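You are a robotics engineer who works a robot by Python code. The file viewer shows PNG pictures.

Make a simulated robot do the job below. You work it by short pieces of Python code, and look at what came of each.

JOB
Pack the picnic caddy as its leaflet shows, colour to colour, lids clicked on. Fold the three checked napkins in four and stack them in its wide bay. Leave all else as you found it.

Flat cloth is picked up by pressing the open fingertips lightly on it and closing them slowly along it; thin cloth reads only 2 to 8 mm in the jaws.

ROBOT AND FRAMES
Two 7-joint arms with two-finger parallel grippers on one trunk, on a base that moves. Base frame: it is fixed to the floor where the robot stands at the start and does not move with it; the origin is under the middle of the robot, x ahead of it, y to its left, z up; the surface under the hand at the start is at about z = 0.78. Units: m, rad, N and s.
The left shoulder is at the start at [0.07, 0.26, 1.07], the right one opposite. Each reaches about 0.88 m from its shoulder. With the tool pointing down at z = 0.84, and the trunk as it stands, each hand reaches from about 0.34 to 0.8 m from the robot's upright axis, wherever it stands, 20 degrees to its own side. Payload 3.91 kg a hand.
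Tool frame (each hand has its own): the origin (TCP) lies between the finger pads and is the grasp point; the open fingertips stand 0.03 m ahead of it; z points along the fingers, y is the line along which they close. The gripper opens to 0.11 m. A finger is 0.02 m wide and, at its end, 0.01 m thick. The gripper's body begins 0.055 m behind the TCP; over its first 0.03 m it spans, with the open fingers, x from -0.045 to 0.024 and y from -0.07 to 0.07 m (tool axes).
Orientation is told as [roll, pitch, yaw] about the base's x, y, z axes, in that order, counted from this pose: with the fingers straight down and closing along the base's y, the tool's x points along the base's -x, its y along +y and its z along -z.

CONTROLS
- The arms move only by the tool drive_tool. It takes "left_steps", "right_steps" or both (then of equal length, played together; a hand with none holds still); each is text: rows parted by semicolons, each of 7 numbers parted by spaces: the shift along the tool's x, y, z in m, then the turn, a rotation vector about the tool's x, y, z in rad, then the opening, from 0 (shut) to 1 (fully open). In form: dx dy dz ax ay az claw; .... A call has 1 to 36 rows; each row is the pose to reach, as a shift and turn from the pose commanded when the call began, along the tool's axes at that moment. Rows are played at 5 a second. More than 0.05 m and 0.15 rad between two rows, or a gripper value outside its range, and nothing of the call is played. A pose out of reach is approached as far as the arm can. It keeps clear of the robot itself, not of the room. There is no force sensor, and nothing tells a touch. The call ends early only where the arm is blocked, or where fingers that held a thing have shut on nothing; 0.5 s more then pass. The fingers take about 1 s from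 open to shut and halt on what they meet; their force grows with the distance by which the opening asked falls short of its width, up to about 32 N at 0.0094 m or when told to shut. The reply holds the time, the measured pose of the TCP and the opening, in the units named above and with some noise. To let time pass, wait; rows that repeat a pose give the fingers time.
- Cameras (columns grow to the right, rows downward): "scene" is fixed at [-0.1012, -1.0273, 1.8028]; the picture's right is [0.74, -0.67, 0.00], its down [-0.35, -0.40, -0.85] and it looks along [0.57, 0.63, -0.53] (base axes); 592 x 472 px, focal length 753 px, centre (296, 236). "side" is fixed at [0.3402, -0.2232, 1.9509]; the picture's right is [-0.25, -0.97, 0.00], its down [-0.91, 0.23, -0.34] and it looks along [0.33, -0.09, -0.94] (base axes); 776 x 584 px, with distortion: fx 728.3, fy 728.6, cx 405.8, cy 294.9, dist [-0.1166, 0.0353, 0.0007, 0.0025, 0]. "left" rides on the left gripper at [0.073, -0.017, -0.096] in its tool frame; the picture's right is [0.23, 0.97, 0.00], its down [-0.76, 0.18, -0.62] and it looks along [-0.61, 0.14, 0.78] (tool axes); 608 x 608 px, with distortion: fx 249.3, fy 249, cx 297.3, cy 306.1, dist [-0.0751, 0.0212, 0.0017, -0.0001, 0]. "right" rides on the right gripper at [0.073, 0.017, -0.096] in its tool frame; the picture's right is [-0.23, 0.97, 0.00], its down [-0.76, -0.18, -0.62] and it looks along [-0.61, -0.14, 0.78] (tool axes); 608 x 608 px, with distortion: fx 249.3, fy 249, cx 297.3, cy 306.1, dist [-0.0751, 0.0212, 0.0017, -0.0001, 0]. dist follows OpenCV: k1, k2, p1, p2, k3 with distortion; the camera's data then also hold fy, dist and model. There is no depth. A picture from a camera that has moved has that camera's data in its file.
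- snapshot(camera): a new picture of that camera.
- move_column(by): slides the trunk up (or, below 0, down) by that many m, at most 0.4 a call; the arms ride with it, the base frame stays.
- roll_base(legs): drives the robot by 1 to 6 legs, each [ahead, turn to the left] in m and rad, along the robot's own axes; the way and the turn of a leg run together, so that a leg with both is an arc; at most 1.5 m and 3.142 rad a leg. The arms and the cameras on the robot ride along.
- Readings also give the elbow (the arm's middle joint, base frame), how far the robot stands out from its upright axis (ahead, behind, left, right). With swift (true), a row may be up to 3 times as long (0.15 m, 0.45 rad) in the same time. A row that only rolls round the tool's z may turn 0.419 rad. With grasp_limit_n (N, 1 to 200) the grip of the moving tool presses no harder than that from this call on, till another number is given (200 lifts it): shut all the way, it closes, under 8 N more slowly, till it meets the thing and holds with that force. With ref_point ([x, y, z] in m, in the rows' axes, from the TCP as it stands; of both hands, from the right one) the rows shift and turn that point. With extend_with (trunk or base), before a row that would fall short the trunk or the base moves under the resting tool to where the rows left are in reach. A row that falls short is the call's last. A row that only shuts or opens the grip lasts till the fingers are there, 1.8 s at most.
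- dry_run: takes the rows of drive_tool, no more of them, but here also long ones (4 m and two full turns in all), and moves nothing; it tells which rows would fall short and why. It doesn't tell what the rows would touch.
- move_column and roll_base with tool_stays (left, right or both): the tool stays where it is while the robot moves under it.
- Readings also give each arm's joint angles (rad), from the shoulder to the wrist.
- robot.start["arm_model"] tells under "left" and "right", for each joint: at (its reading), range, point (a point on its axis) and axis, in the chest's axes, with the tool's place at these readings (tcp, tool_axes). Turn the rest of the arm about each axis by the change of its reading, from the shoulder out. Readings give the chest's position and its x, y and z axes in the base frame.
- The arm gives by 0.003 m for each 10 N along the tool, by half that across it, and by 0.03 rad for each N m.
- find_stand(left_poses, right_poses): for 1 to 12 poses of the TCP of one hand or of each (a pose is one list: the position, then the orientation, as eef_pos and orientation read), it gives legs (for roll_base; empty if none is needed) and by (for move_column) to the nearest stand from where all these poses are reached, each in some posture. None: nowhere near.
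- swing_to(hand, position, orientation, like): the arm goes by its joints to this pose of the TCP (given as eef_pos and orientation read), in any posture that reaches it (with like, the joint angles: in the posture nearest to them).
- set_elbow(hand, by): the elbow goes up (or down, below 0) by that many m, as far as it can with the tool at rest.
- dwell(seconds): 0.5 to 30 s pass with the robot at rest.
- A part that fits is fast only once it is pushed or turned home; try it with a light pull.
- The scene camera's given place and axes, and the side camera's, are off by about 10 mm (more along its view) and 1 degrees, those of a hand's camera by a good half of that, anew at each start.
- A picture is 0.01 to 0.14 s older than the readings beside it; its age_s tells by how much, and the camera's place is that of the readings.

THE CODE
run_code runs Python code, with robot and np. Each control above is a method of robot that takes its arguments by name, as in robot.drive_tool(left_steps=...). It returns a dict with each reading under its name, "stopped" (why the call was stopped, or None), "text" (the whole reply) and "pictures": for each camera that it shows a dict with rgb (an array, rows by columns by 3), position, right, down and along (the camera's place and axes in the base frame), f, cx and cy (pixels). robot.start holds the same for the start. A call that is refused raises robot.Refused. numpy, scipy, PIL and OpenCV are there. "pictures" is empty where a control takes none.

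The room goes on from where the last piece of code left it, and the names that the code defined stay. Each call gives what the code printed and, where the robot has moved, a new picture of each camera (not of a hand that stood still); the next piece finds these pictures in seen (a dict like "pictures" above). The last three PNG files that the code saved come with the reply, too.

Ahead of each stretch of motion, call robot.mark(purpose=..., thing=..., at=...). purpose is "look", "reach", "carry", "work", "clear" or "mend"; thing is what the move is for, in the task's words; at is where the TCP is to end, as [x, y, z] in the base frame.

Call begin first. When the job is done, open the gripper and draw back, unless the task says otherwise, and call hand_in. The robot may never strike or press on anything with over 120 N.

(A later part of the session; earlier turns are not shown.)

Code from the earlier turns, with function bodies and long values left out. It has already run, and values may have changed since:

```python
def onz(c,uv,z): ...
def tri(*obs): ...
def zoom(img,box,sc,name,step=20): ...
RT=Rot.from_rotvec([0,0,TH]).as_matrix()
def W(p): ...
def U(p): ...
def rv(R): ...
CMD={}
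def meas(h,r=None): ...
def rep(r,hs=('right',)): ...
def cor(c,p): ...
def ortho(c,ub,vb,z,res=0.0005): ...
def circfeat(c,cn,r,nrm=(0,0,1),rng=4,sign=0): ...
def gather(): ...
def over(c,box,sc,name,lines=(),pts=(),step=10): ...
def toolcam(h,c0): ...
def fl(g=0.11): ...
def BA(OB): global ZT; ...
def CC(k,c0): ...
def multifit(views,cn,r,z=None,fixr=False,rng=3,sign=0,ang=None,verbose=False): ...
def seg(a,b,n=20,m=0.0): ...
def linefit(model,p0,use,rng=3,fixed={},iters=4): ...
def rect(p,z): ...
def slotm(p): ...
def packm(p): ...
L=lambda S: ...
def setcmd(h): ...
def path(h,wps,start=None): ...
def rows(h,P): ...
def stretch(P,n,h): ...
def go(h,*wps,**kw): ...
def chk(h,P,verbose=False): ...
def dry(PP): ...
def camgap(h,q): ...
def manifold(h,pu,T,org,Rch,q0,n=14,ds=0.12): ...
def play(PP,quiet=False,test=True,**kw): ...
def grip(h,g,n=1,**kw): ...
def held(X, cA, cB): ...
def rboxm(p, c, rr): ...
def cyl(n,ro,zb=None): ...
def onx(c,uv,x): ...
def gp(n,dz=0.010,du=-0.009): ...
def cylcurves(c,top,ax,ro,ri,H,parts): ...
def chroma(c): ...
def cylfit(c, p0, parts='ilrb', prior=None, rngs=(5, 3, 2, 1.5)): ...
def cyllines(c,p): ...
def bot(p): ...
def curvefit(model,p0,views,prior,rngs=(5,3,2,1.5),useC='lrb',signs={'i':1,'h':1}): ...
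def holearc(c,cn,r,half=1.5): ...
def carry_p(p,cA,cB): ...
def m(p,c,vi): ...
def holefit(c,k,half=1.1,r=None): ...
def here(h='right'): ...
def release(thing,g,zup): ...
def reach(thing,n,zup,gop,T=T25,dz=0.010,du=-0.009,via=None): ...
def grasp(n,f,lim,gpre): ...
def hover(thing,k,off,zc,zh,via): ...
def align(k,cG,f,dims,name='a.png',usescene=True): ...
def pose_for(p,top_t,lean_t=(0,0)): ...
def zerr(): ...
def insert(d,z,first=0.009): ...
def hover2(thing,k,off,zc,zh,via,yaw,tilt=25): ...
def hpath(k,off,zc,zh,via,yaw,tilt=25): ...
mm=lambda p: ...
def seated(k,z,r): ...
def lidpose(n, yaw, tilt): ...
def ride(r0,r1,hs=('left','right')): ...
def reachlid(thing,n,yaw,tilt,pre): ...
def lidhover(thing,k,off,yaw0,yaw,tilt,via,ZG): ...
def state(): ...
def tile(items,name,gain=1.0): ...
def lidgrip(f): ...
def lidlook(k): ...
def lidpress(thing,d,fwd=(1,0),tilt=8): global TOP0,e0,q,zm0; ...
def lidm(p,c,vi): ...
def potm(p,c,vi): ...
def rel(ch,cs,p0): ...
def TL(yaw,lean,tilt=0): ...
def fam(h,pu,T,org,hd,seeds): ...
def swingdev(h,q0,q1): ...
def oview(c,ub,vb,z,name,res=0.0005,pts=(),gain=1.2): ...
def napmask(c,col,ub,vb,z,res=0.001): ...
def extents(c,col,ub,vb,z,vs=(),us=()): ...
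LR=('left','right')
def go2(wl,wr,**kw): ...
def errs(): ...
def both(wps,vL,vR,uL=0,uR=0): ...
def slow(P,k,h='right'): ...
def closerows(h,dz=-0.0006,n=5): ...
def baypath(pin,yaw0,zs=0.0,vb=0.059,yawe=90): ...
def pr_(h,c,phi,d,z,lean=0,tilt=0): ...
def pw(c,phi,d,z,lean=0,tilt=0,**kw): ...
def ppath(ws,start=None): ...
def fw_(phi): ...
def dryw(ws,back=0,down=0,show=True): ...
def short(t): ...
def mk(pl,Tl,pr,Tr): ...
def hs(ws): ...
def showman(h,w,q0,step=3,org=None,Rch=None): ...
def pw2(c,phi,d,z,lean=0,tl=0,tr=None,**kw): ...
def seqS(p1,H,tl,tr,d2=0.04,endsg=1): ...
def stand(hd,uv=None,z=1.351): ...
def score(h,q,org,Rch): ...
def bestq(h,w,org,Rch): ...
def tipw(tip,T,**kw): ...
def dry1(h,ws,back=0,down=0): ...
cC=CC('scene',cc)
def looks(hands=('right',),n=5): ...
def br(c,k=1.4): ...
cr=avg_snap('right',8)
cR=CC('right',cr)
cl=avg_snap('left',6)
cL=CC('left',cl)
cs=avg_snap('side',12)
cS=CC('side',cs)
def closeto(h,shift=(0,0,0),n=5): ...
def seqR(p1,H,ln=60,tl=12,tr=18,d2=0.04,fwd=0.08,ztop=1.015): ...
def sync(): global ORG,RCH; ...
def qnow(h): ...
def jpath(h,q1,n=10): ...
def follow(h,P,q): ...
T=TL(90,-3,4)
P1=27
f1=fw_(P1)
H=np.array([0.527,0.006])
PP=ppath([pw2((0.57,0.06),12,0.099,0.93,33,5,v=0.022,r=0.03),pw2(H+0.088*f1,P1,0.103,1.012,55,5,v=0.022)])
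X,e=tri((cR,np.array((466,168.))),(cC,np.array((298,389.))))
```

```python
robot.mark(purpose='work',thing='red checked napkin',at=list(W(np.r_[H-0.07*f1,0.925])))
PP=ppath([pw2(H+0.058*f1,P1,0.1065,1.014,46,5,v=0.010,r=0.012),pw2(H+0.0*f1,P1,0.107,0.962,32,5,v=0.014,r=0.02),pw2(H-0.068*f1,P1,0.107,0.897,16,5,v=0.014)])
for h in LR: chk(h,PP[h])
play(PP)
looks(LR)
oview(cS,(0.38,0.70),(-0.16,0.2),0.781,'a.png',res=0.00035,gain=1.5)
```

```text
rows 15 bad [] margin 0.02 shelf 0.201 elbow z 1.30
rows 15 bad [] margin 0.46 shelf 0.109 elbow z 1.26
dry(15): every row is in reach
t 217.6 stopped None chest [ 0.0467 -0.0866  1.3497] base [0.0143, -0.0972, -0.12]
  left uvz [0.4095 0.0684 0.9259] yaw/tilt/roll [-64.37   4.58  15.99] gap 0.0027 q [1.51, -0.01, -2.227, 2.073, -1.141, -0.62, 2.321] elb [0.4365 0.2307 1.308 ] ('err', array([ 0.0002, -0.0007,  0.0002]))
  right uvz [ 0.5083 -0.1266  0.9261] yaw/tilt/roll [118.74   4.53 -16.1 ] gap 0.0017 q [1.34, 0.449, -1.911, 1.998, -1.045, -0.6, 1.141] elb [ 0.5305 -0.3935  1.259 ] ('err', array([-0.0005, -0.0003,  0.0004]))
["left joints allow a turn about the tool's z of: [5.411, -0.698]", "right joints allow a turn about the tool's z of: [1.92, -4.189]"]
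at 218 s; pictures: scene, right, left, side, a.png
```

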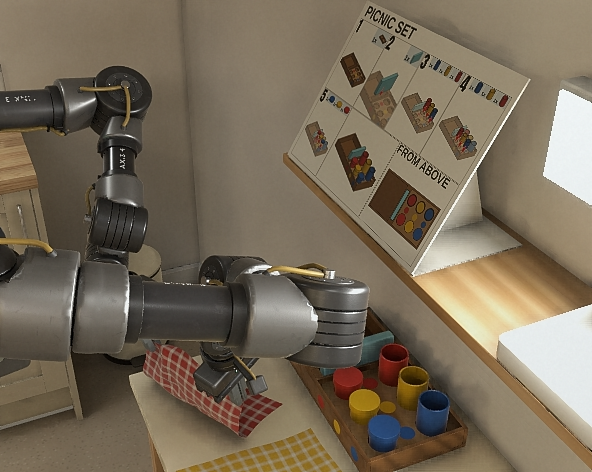

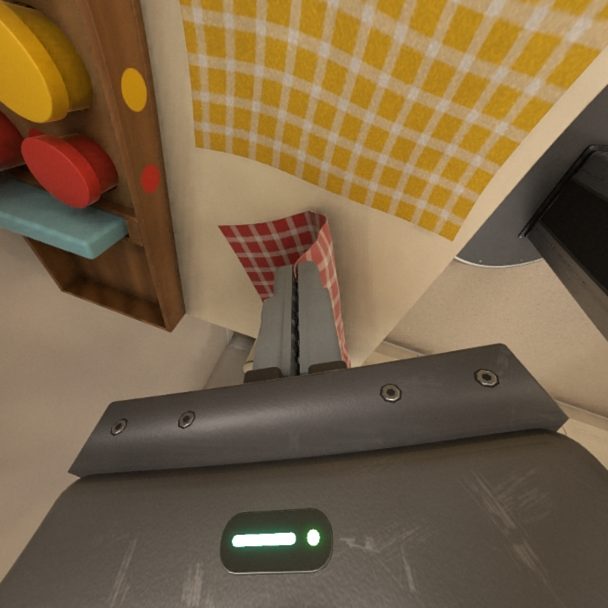

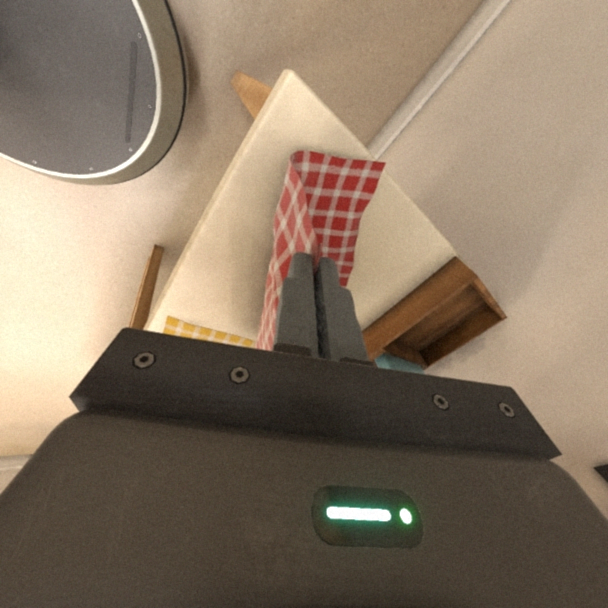

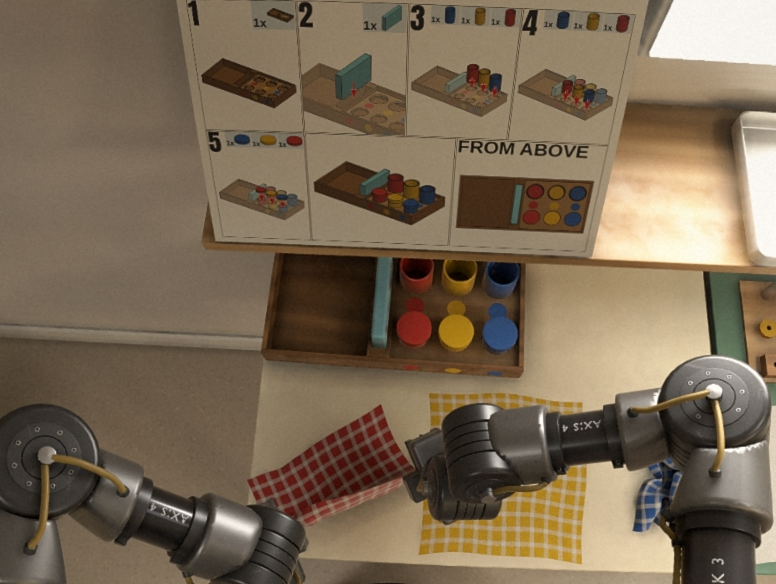

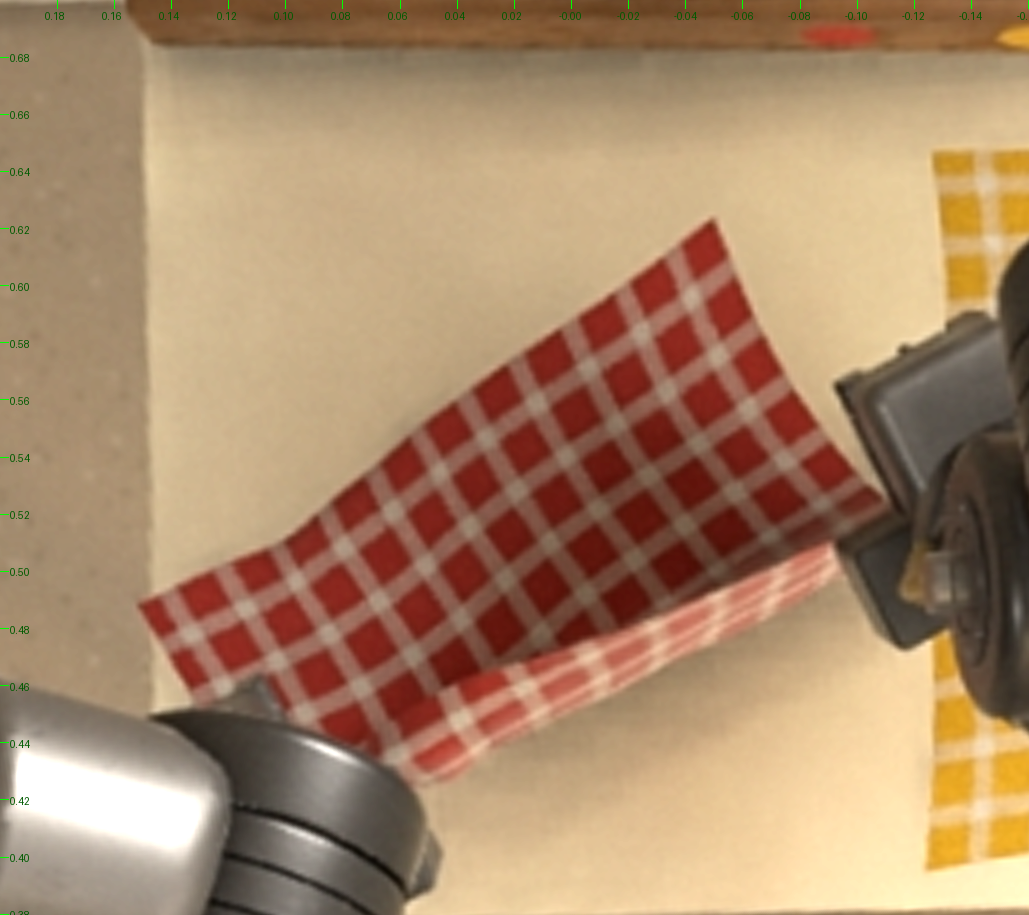

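```python
P1=33.5; f1=fw_(P1); Cf=np.array([0.5418,0.0355]); K=Cf-0.10*f1
robot.mark(purpose='work',thing='red checked napkin',at=list(W(np.r_[Cf,0.825])))
PP=ppath([pw2(K+0.015*f1,31,0.107,0.882,10,5,v=0.012,r=0.015),pw2(K+0.07*f1,P1,0.107,0.848,0,5,v=0.014,r=0.02),pw2(K+0.099*f1,P1,0.107,0.796,-10,5,v=0.012)])
for h in LR: chk(h,PP[h])
play(PP)
looks(LR)
tile([(cl,(170,150,450,370),2.3),(cr,(150,150,430,370),2.3)],'a.png',1.2)
oview(cS,(0.38,0.70),(-0.16,0.2),0.781,'b.png',res=0.00035,gain=1.5)
```

```text
rows 12 bad [] margin 0.34 shelf 0.158 elbow z 1.21
rows 13 bad [] margin 0.23 shelf 0.053 elbow z 1.21
dry(13): every row is in reach
t 220.9 stopped None chest [ 0.0467 -0.0866  1.3503] base [0.0143, -0.0972, -0.12]
  left uvz [0.4844 0.1285 0.8253] yaw/tilt/roll [-55.66   4.81  -9.91] gap 0.0027 q [1.302, 0.239, -2.142, 1.388, -0.824, 0.023, 1.559] elb [0.3982 0.3171 1.235 ] ('err', array([-0.0004, -0.0007, -0.0001]))
  right uvz [ 0.6054 -0.0542  0.8257] yaw/tilt/roll [122.81   4.58  10.08] gap 0.0017 q [1.201, -0.185, -2.168, 0.468, -1.124, 0.41, 0.422] elb [ 0.4781 -0.1665  1.201 ] ('err', array([-0.0004, -0.0006,  0.0003]))
["left joints allow a turn about the tool's z of: [4.712, -1.745]", "right joints allow a turn about the tool's z of: [2.618, -3.84]"]
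at 221 s; pictures: scene, right, left, side, a.png, b.png
```

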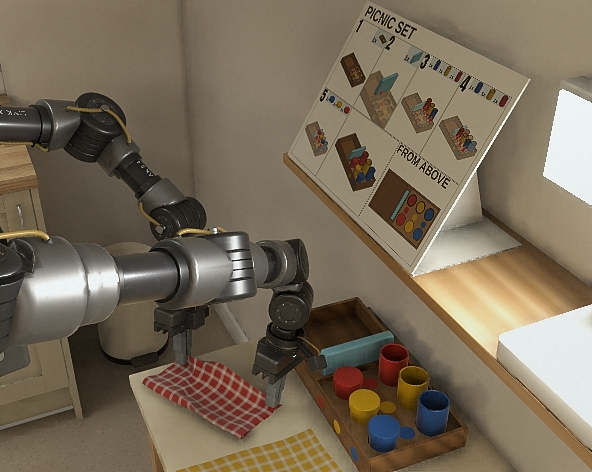

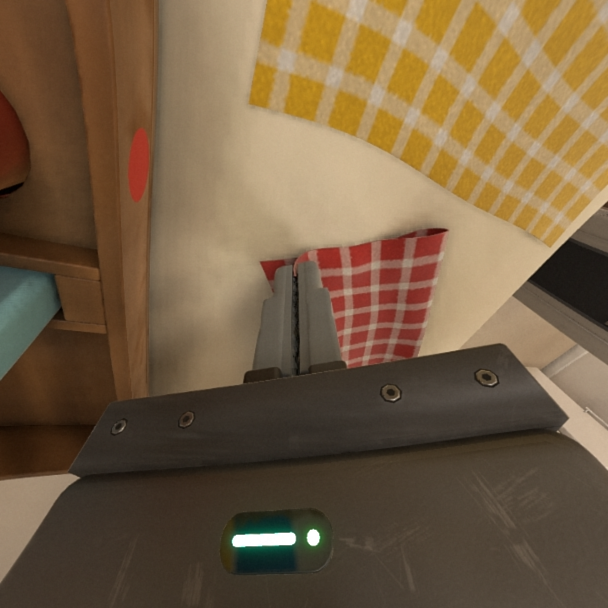

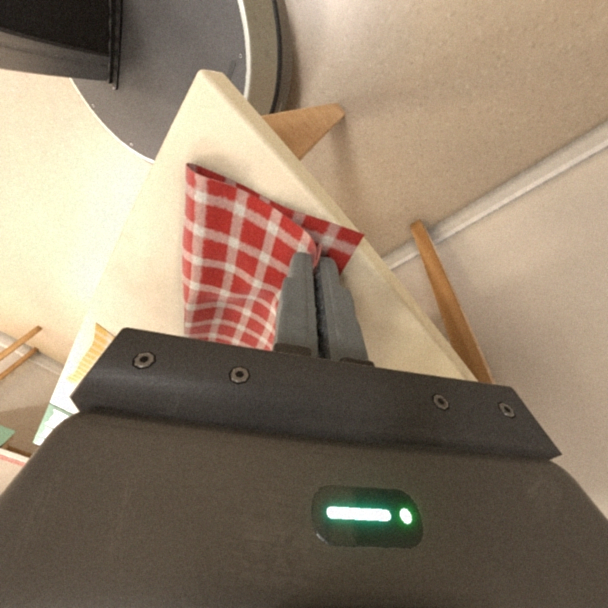

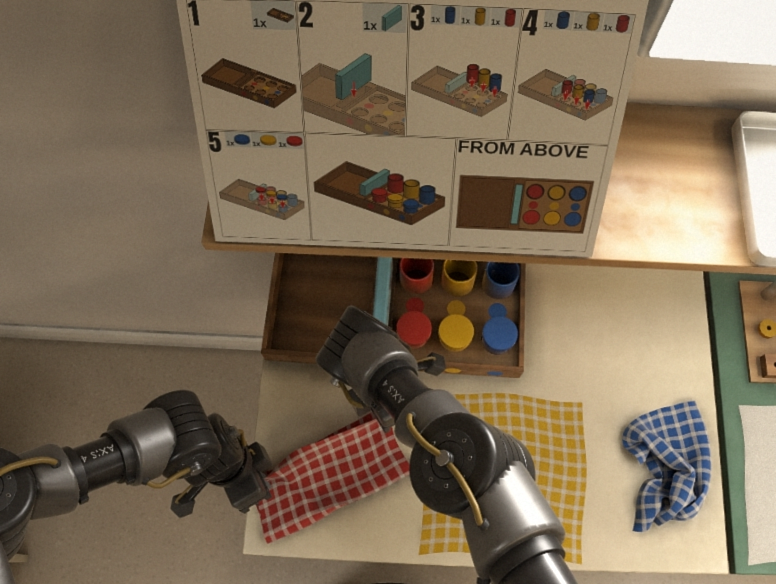

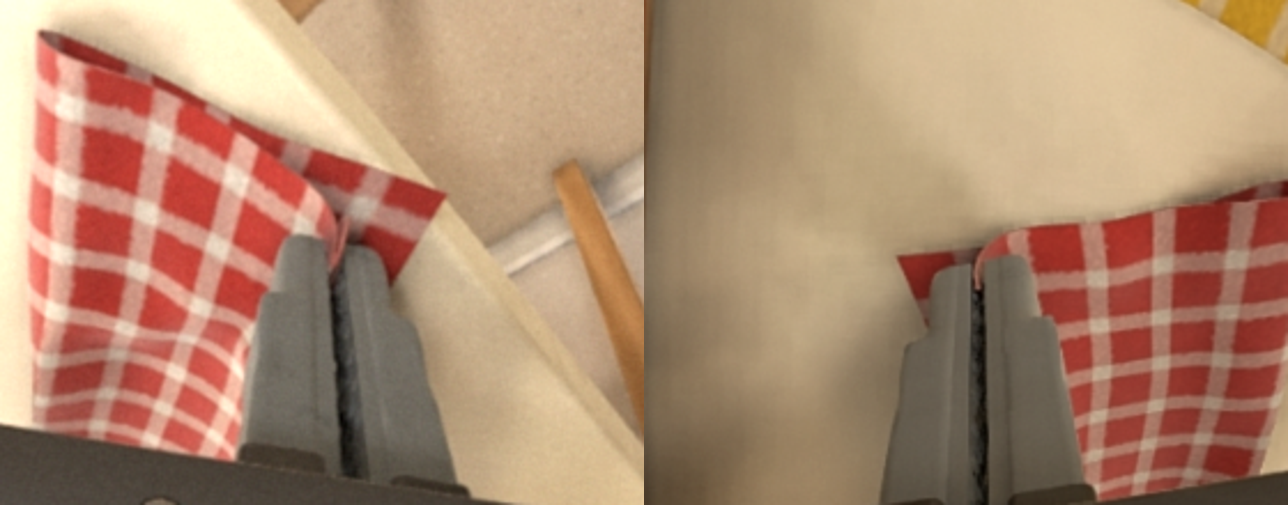

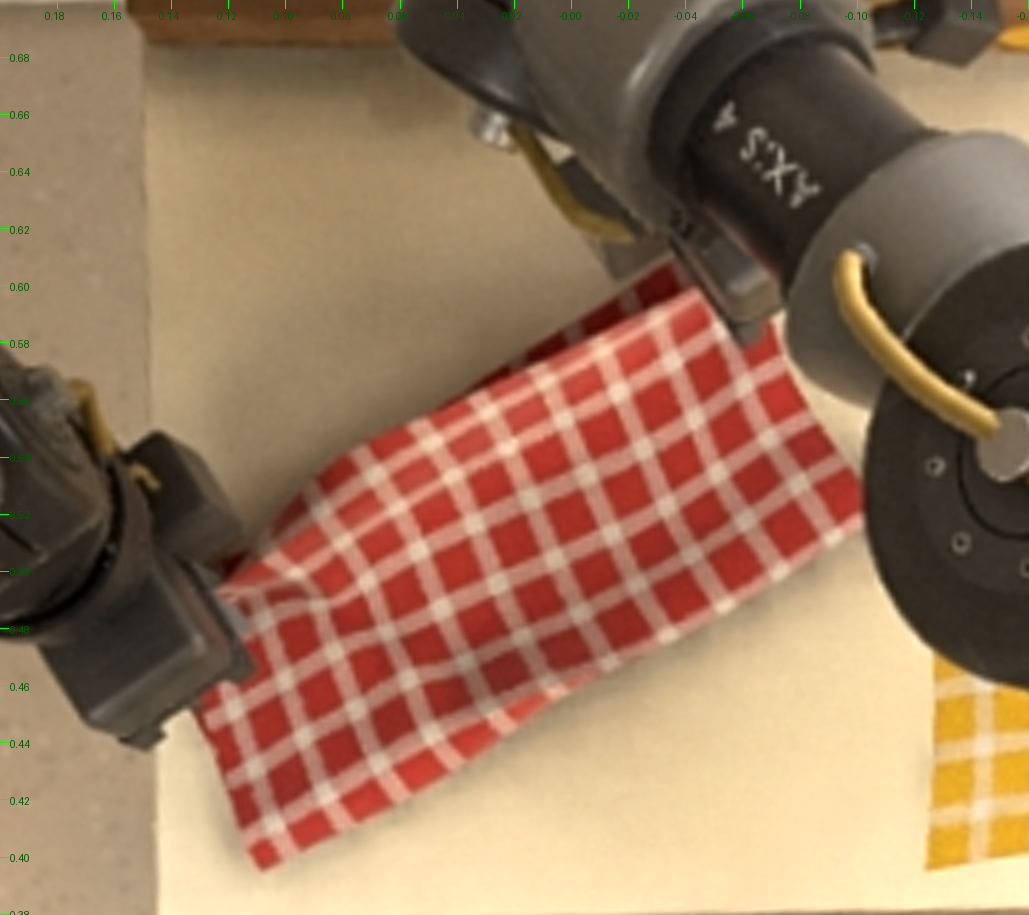

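```python
robot.mark(purpose='clear',thing='red checked napkin',at=list(W(np.r_[Cf,0.865])))
PP=ppath([pw2(K+0.101*f1,P1,0.108,0.795,-10,5,g=0.026,n=3),pw2(K+0.10*f1,P1,0.112,0.835,0,8,g=0.04,v=0.015)])
play(PP)
looks(LR)
tile([(cl,(150,130,430,370),2.3),(cr,(190,130,470,370),2.3)],'a.png',1.2)
oview(cS,(0.38,0.70),(-0.16,0.2),0.785,'b.png',res=0.00035,gain=1.5)
```

```text
dry(7): every row is in reach
t 224.3 stopped None chest [ 0.0467 -0.0867  1.3509] base [0.0143, -0.0972, -0.12]
  left uvz [0.4776 0.1318 0.8651] yaw/tilt/roll [-56.29   7.51   0.  ] gap 0.0398 q [1.372, 0.312, -2.121, 1.663, -0.84, -0.258, 1.681] elb [0.3944 0.3443 1.262 ] ('err', array([-0.    , -0.0006,  0.0004]))
  right uvz [ 0.6055 -0.0612  0.8649] yaw/tilt/roll [123.84   7.91   0.  ] gap 0.0405 q [1.241, 0.145, -1.791, 1.065, -1.11, -0.04, 0.531] elb [ 0.5211 -0.2797  1.222 ] ('err', array([-0.0005,  0.0002,  0.0002]))
["left joints allow a turn about the tool's z of: [4.887, -1.571]", "right joints allow a turn about the tool's z of: [2.793, -4.014]"]
at 224 s; pictures: scene, right, left, side, a.png, b.png
```

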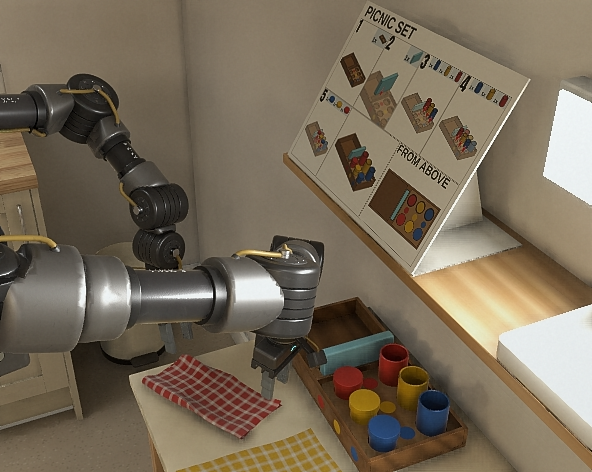

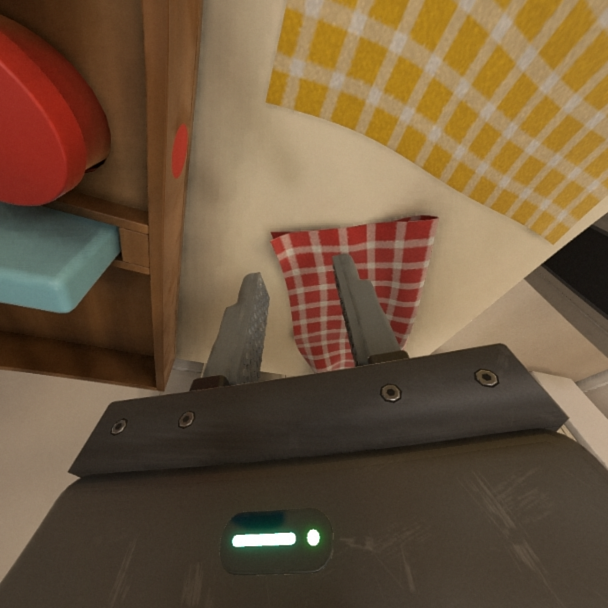

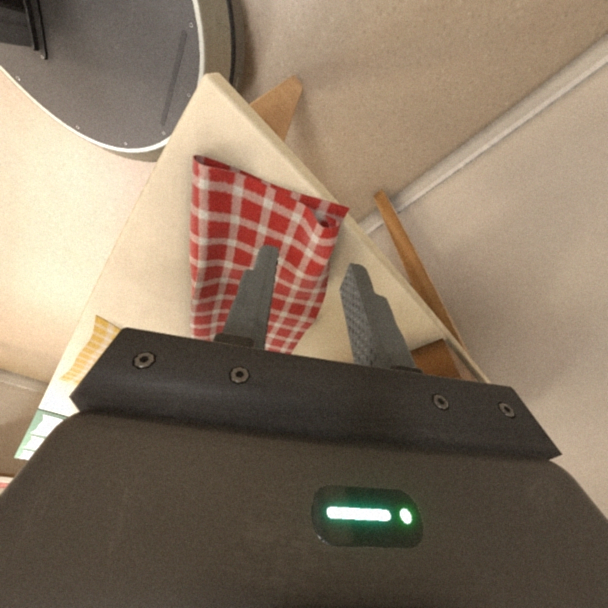

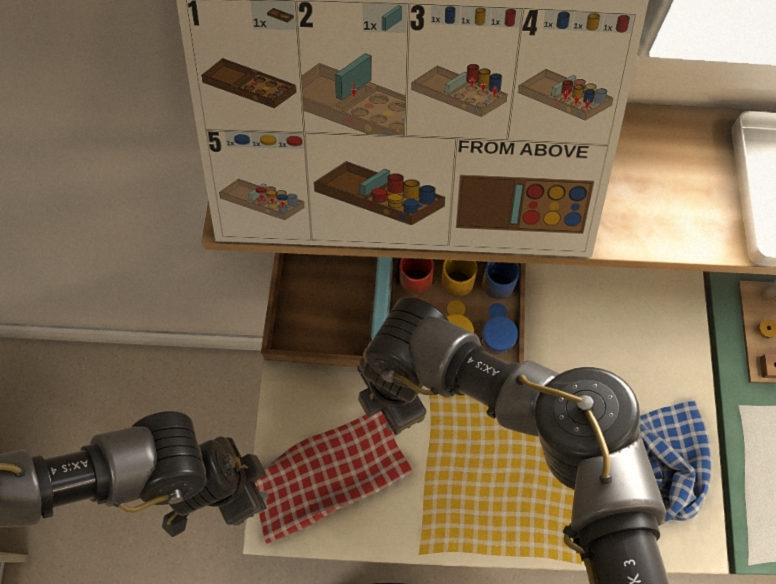

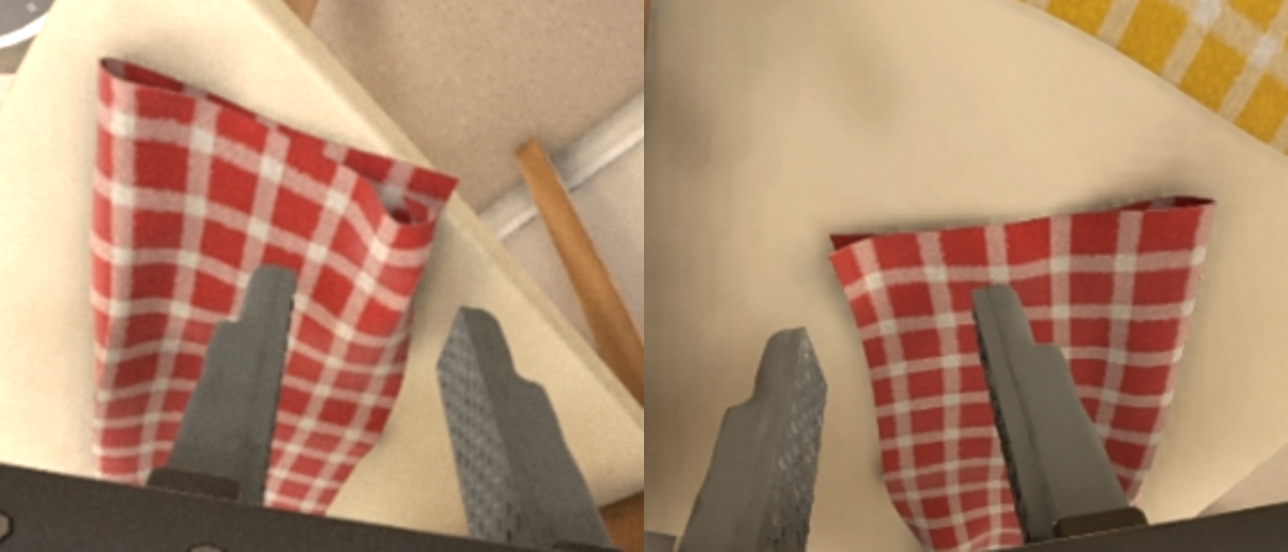

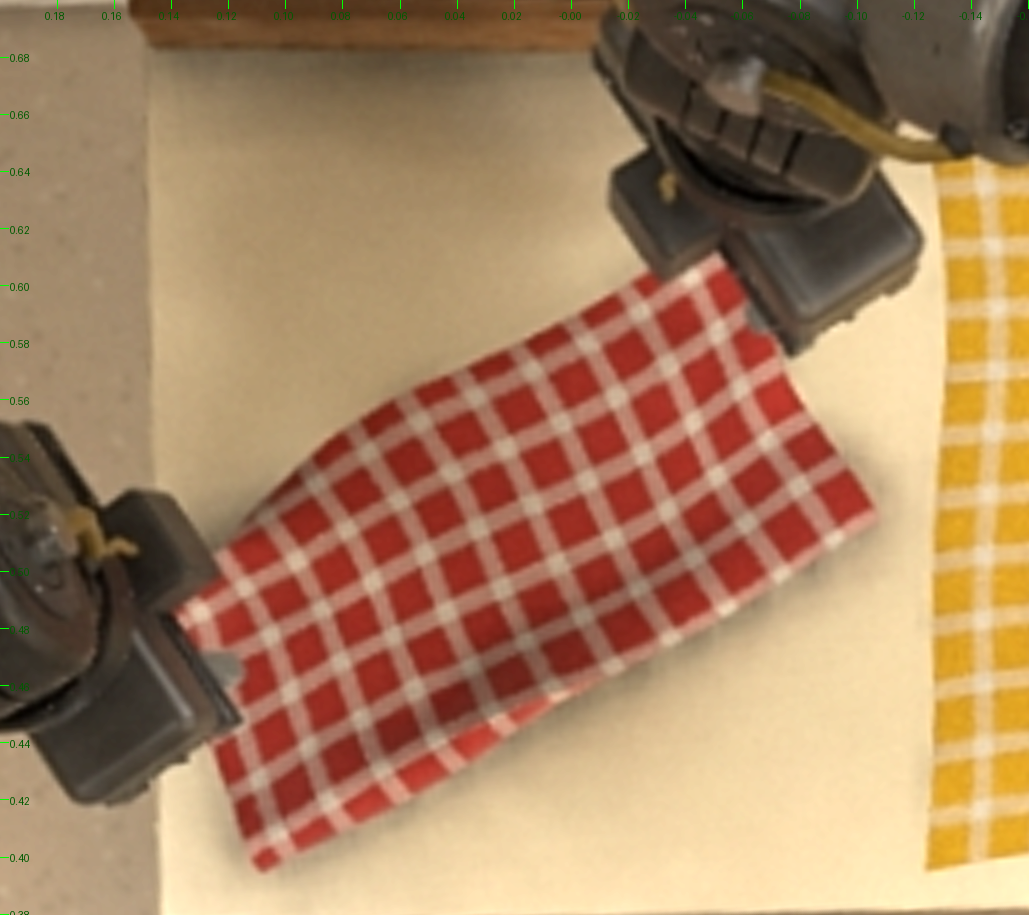

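```python
sync()
M2=np.array([0.509,0.0265]); P2=-61.7; g2=fw_(P2+90); Cp=M2-0.0025*g2
def seq2(d,tl,tr):
    return [pw2((0.53,0.03),-15,0.085,0.84,0,11,11),pw2(Cp,P2,d+0.004,0.815,0,tl,tr),pw2(Cp,P2,d,0.782,0,tl,tr),pw2(Cp+[0.005,0.003],P2,d,0.85,3,tl,tr),pw2(Cp+[0.04,0.02],P2/2,d,0.91,15,tl,tr),pw2((0.60,0.055),0,d,0.92,30,tl+2,tr-2)]
for d,tl,tr in ((0.035,15,15),(0.035,12,15),(0.035,12,18),(0.035,10,15),(0.033,15,18),(0.035,18,18)):
    print(d,tl,tr,short(dryw([{h:dict(w[h],g=0.052) for h in LR} for w in seq2(d,tl,tr)],0,0,False)))
```

```text
0.035 15 15 OK
0.035 12 15 OK
0.035 12 18 OK
0.035 10 15 OK
0.033 15 18 OK
0.035 18 18 OK
at 224 s; pictures: scene, side
```

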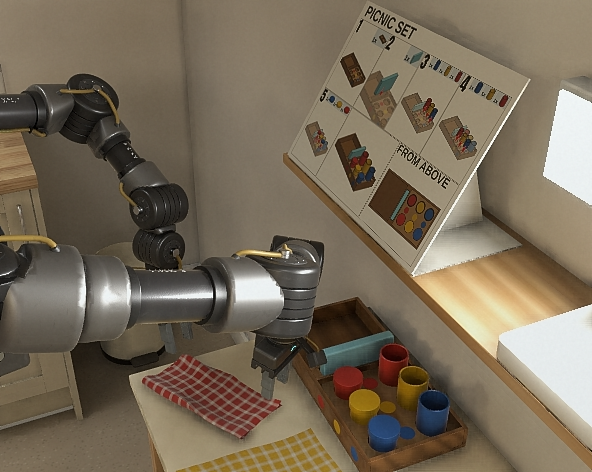

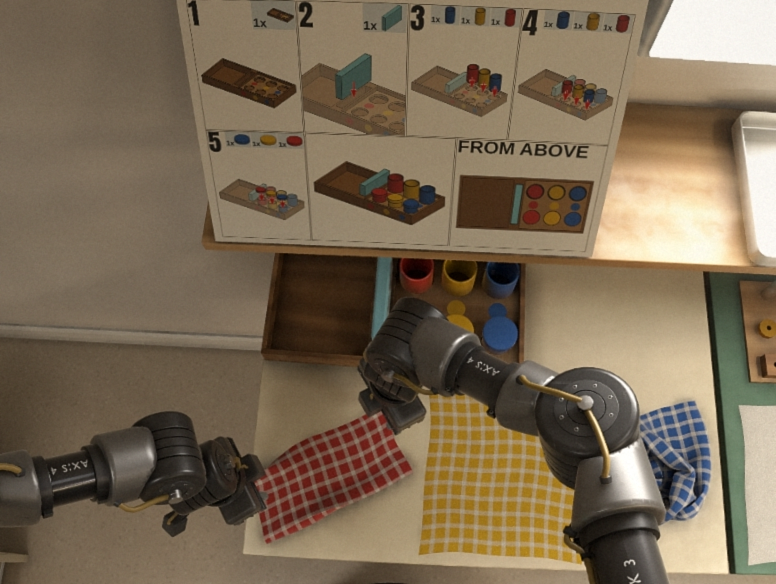

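```python
KEYS=['u','v','phi','d','z','lean','tl','tr','g']
PS=dict(u=(K+0.10*f1)[0],v=(K+0.10*f1)[1],phi=P1,d=0.112,z=0.835,lean=0,tl=8,tr=8,g=0.04)
def poses(x):
    return {h:pr_(h,x[:2],x[2],x[3],x[4],x[5],x[6 if h=='left' else 7]) for h in LR}
def pp(wps,start=None):
    """both hands as one pair, in step. wps: dicts of changed keys (+ c, s = step, r = corner share, n = rows)"""
    st=dict(start or PS); X=[np.array([st[k] for k in KEYS],float)]; S=[]; Rr=[]; N=[]
    for w in wps:
        w=dict(w)
        if 'c' in w: w['u'],w['v']=w['c']
        st.update({k:w[k] for k in KEYS if k in w}); X.append(np.array([st[k] for k in KEYS],float)); S.append(w.get('s',0.03)); Rr.append(w.get('r',0)); N.append(w.get('n',0))
    out=[]; i=0
    while i<len(X)-1:
        j=i+1
        while j<len(X)-1 and Rr[j-1]>0: j+=1
        D=[X[i]]; Sv=[]
        for m in range(i+1,j+1):
            if m<j:
                a=X[m]+(X[m-1]-X[m])*Rr[m-1]; b=X[m]+(X[m+1]-X[m])*Rr[m-1]; s0=D[-1]
                for t in np.linspace(0,1,13)[1:]: D.append(s0+(a-s0)*t); Sv.append(S[m-1])
                for t in np.linspace(0,1,13)[1:]: D.append((1-t)**2*a+2*t*(1-t)*X[m]+t*t*b); Sv.append(S[m-1]*(1-t)+S[m]*t)
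            else:
                s0=D[-1]
                for t in np.linspace(0,1,21)[1:]: D.append(s0+(X[m]-s0)*t); Sv.append(S[m-1])
        D=np.array(D); Q=[poses(x) for x in D]
        dl=np.array([max(np.linalg.norm(b[h][0]-a[h][0]) for h in LR) for a,b in zip(Q[:-1],Q[1:])]); da=np.array([max(np.linalg.norm(rv(b[h][1]@a[h][1].T)) for h in LR) for a,b in zip(Q[:-1],Q[1:])])
        cum=np.cumsum(dl); vv=np.minimum(Sv,np.maximum(0.005,np.sqrt(2*0.012*np.minimum(cum-dl/2,cum[-1]-cum+dl/2).clip(0))))
        tt=np.r_[0,np.cumsum(np.maximum.reduce([dl/vv,da/0.10,abs(np.diff(D[:,8]))/0.025])+1e-9)]; n=max(1,int(np.ceil(tt[-1]-1e-3)),N[j-1])
        out+=[np.array([np.interp(t,tt,D[:,k]) for k in range(9)]) for t in np.linspace(0,tt[-1],n+1)[1:]]
        i=j
    PP={h:[(W(poses(x)[h][0]),RT@poses(x)[h][1],float(np.clip(x[8]/0.11,0,1))) for x in out] for h in LR}
    return PP,st
def pgo(*wps,check=False,**kw):
    global PS
    PP,st=pp(wps)
    if check:
        for h in LR: chk(h,PP[h])
    r=play(PP,**kw); PS=st; sync(); return r
robot.mark(purpose='reach',thing='red checked napkin',at=list(W(np.r_[Cp,0.83])))
pgo(dict(c=(0.525,0.03),phi=-18,d=0.075,z=0.835,tl=11,tr=11,g=0.052,r=0.5),dict(c=Cp,phi=P2,d=0.0355,z=0.806,tl=13,tr=14,s=0.02),check=True)
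looks(LR)
tile([(cl,(130,130,490,370),1.9),(cr,(130,130,490,370),1.9)],'a.png',1.2)
```

```text
rows 18 bad [] margin 0.27 shelf 0.088 elbow z 1.22
rows 18 bad [] margin 0.29 shelf 0.044 elbow z 1.15
dry(18): every row is in reach
t 228.4 stopped None chest [ 0.0469 -0.0861  1.3511] base [0.0143, -0.0972, -0.12]
  left uvz [0.5442 0.046  0.8341] yaw/tilt/roll [-151.69   13.29   -0.11] gap 0.0529 q [1.279, -0.147, -2.206, 0.834, -0.976, 0.379, -0.168] elb [0.4213 0.1751 1.227 ] ('err', array([ 0.0002,  0.0007, -0.0011]))
  right uvz [0.4691 0.0046 0.8345] yaw/tilt/roll [28.33 13.69 -0.17] gap 0.0503 q [0.892, 0.07, -1.511, 1.457, -1.3, -0.873, 2.489] elb [ 0.4575 -0.2629  1.114 ] ('err', array([-0.0001, -0.0005, -0.0006]))
["left joints allow a turn about the tool's z of: [3.142, -3.84]", "right joints allow a turn about the tool's z of: [0.698, -6.109]"]
at 228 s; pictures: scene, right, left, side, a.png
```

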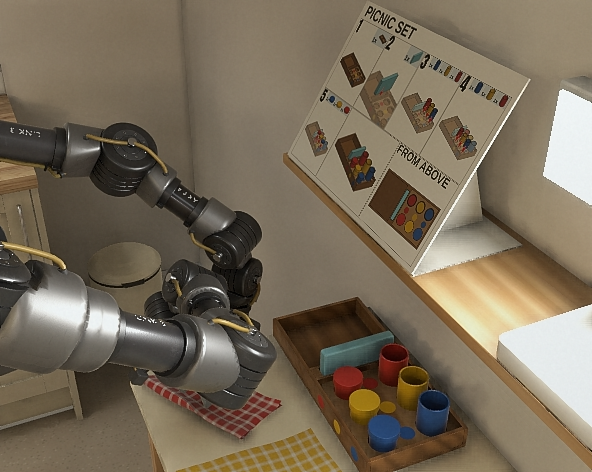

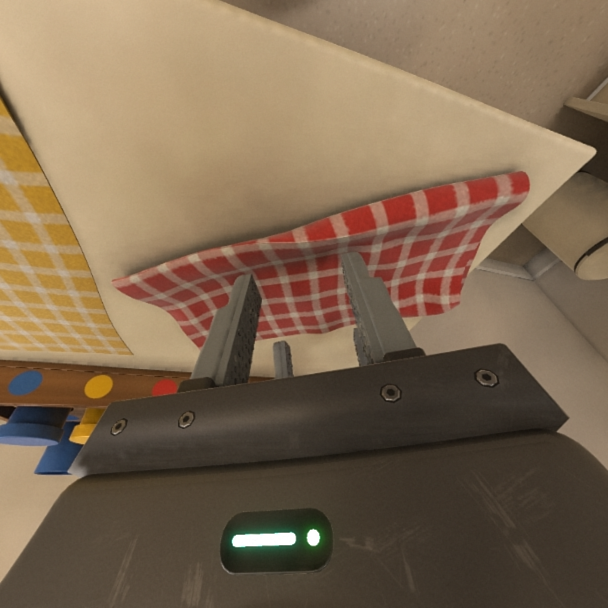

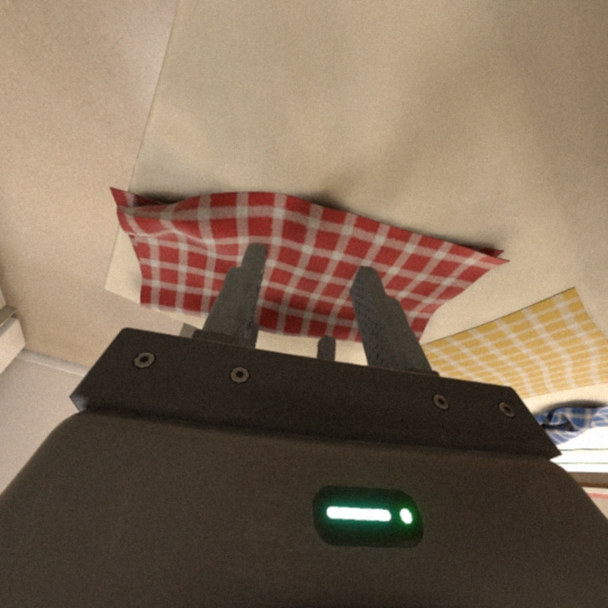

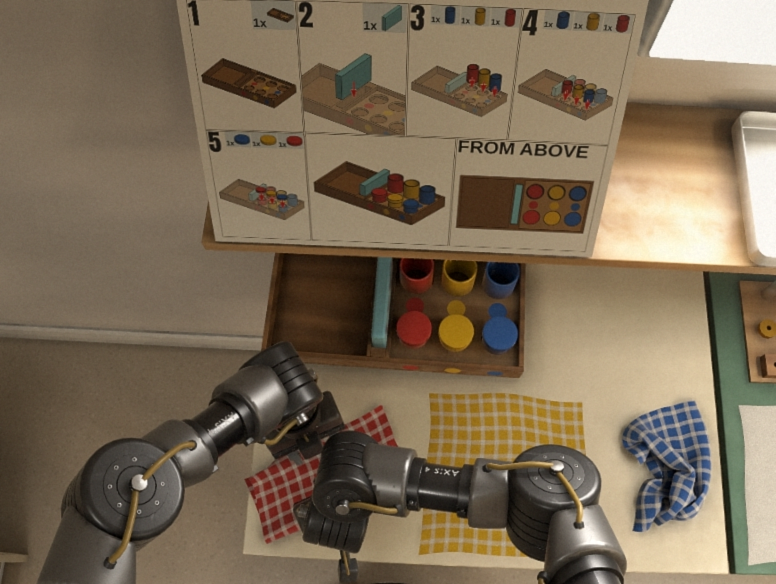

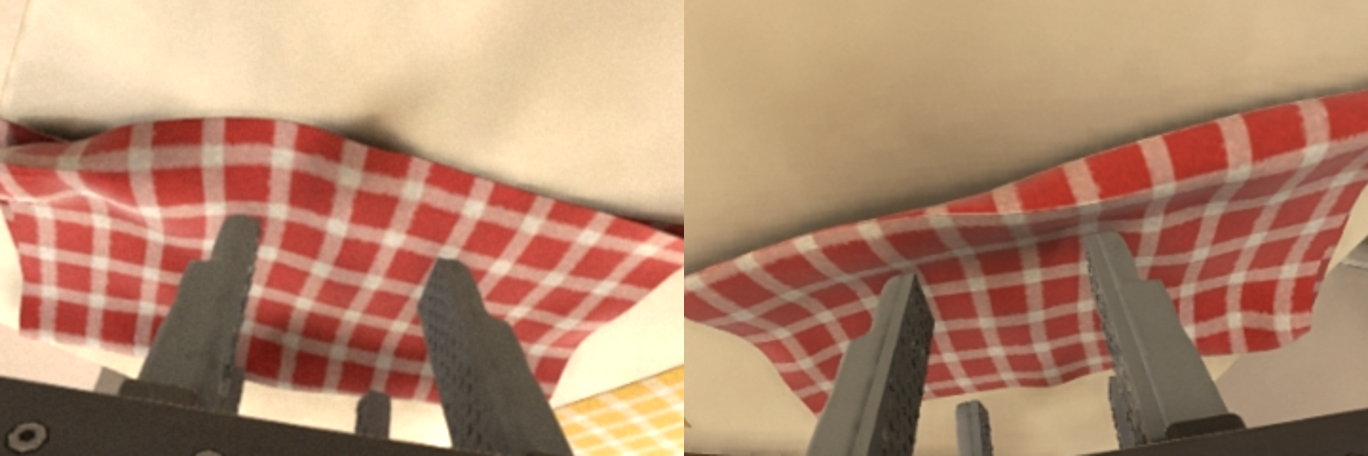

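```python
Cp=M2-0.004*g2
robot.mark(purpose='work',thing='red checked napkin',at=list(W(np.r_[Cp,0.811])))
r=pgo(dict(c=Cp,d=0.0348,z=0.7818,s=0.008))
looks(LR,2)
tile([(cl,(130,130,490,370),1.9),(cr,(130,130,490,370),1.9)],'a.png',1.2)
```

```text
dry(4): every row is in reach
t 229.9 stopped None chest [ 0.0458 -0.0867  1.3512] base [0.0143, -0.0972, -0.12]
  left uvz [0.5425 0.0444 0.8129] yaw/tilt/roll [-151.46   12.72   -0.23] gap 0.0496 q [1.229, -0.183, -2.246, 0.74, -0.949, 0.398, -0.188] elb [0.4146 0.1602 1.21  ] ('err', array([0.0004, 0.0001, 0.0019]))
  right uvz [0.4681 0.0042 0.8129] yaw/tilt/roll [28.45 13.81 -0.11] gap 0.0503 q [0.876, 0.072, -1.557, 1.407, -1.185, -0.864, 2.4] elb [ 0.4528 -0.2645  1.108 ] ('err', array([-0.0003, -0.0004,  0.002 ]))
["left joints allow a turn about the tool's z of: [3.142, -4.014]", "right joints allow a turn about the tool's z of: [3.142, -6.109]"]
at 230 s; pictures: scene, right, left, side, a.png
```

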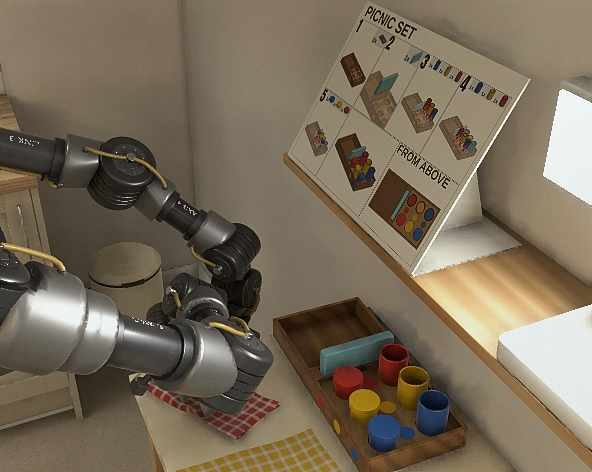

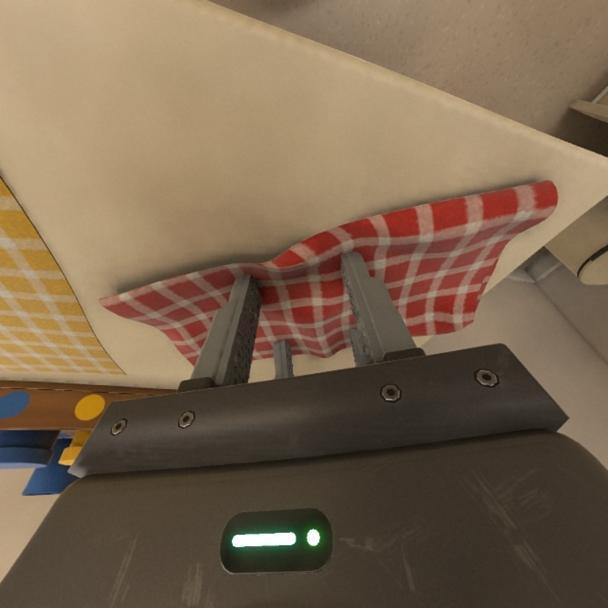

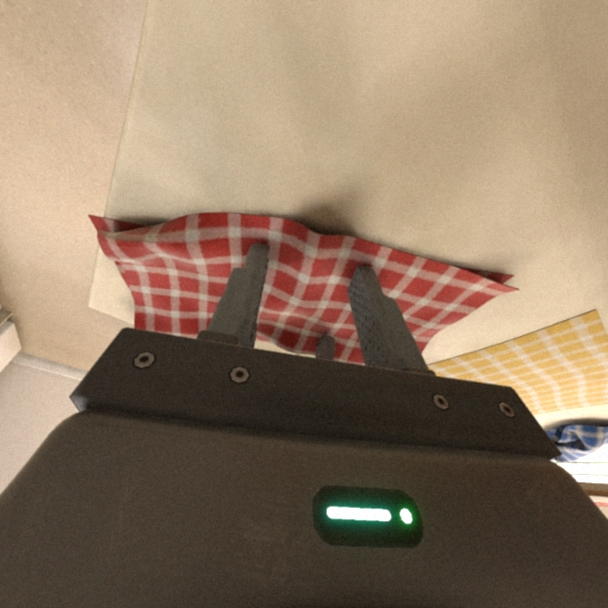

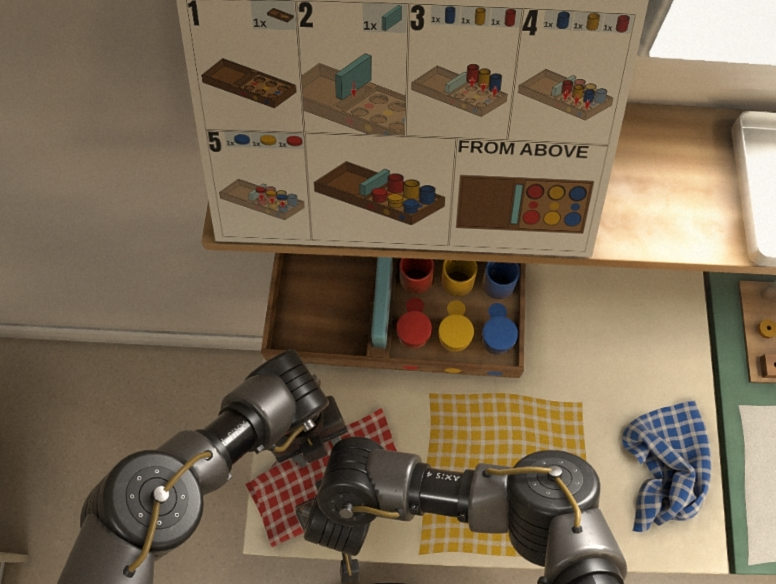

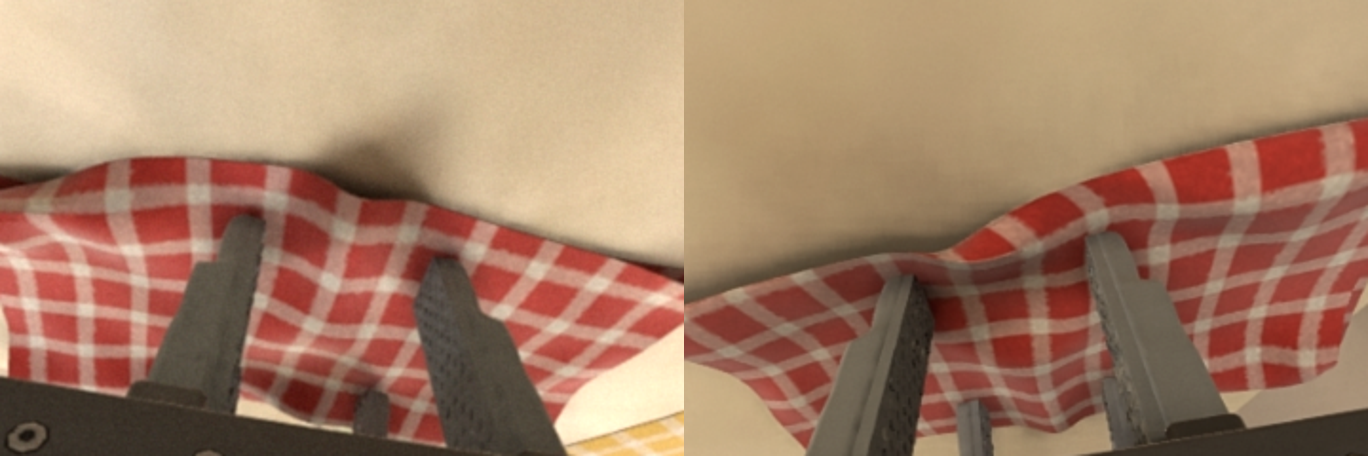

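```python
play({h:closerows(h) for h in LR},test=False); PS.update(g=0.0,z=PS['z']-0.0006)
pgo(dict(z=0.822,d=0.0358,s=0.010))
looks(LR,3)
tile([(cl,(130,130,490,370),1.9),(cr,(130,130,490,370),1.9)],'a.png',1.2)
```

```text
t 237.0 stopped None chest [ 0.0452 -0.087   1.351 ] base [0.0143, -0.0972, -0.12]
  left uvz [0.5424 0.0445 0.8128] yaw/tilt/roll [-151.58   13.12   -0.4 ] gap 0.0027 q [1.225, -0.192, -2.257, 0.719, -0.953, 0.417, -0.197] elb [0.4136 0.1567 1.209 ] ('err', array([0.0004, 0.0002, 0.0024]))
  right uvz [0.4678 0.0036 0.8129] yaw/tilt/roll [28.45 14.38 -0.29] gap 0.0044 q [0.873, 0.075, -1.56, 1.414, -1.178, -0.88, 2.402] elb [ 0.4521 -0.2657  1.108 ] ('err', array([-0.0006, -0.0011,  0.0026]))
["left joints allow a turn about the tool's z of: [2.967, -4.014]", "right joints allow a turn about the tool's z of: [3.142, -5.934]"]
dry(5): every row is in reach
t 238.6 stopped None chest [ 0.0469 -0.0863  1.3509] base [0.0142, -0.0972, -0.12]
  left uvz [0.5434 0.045  0.8513] yaw/tilt/roll [-151.58   13.12   -0.52] gap 0.0022 q [1.316, -0.124, -2.168, 0.906, -1.007, 0.349, -0.14] elb [0.4257 0.1839 1.24  ] ('err', array([0.0005, 0.0002, 0.0001]))
  right uvz [0.4678 0.0036 0.8508] yaw/tilt/roll [28.33 14.21 -0.23] gap 0.0024 q [0.955, 0.066, -1.571, 1.518, -1.335, -0.833, 2.604] elb [ 0.4698 -0.2588  1.132 ] ('err', array([ 0.0003, -0.0006, -0.0003]))
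["left joints allow a turn about the tool's z of: [3.142, -3.665]", "right joints allow a turn about the tool's z of: [0.524, -6.109]"]
at 246 s; pictures: scene, right, left, side, a.png
```

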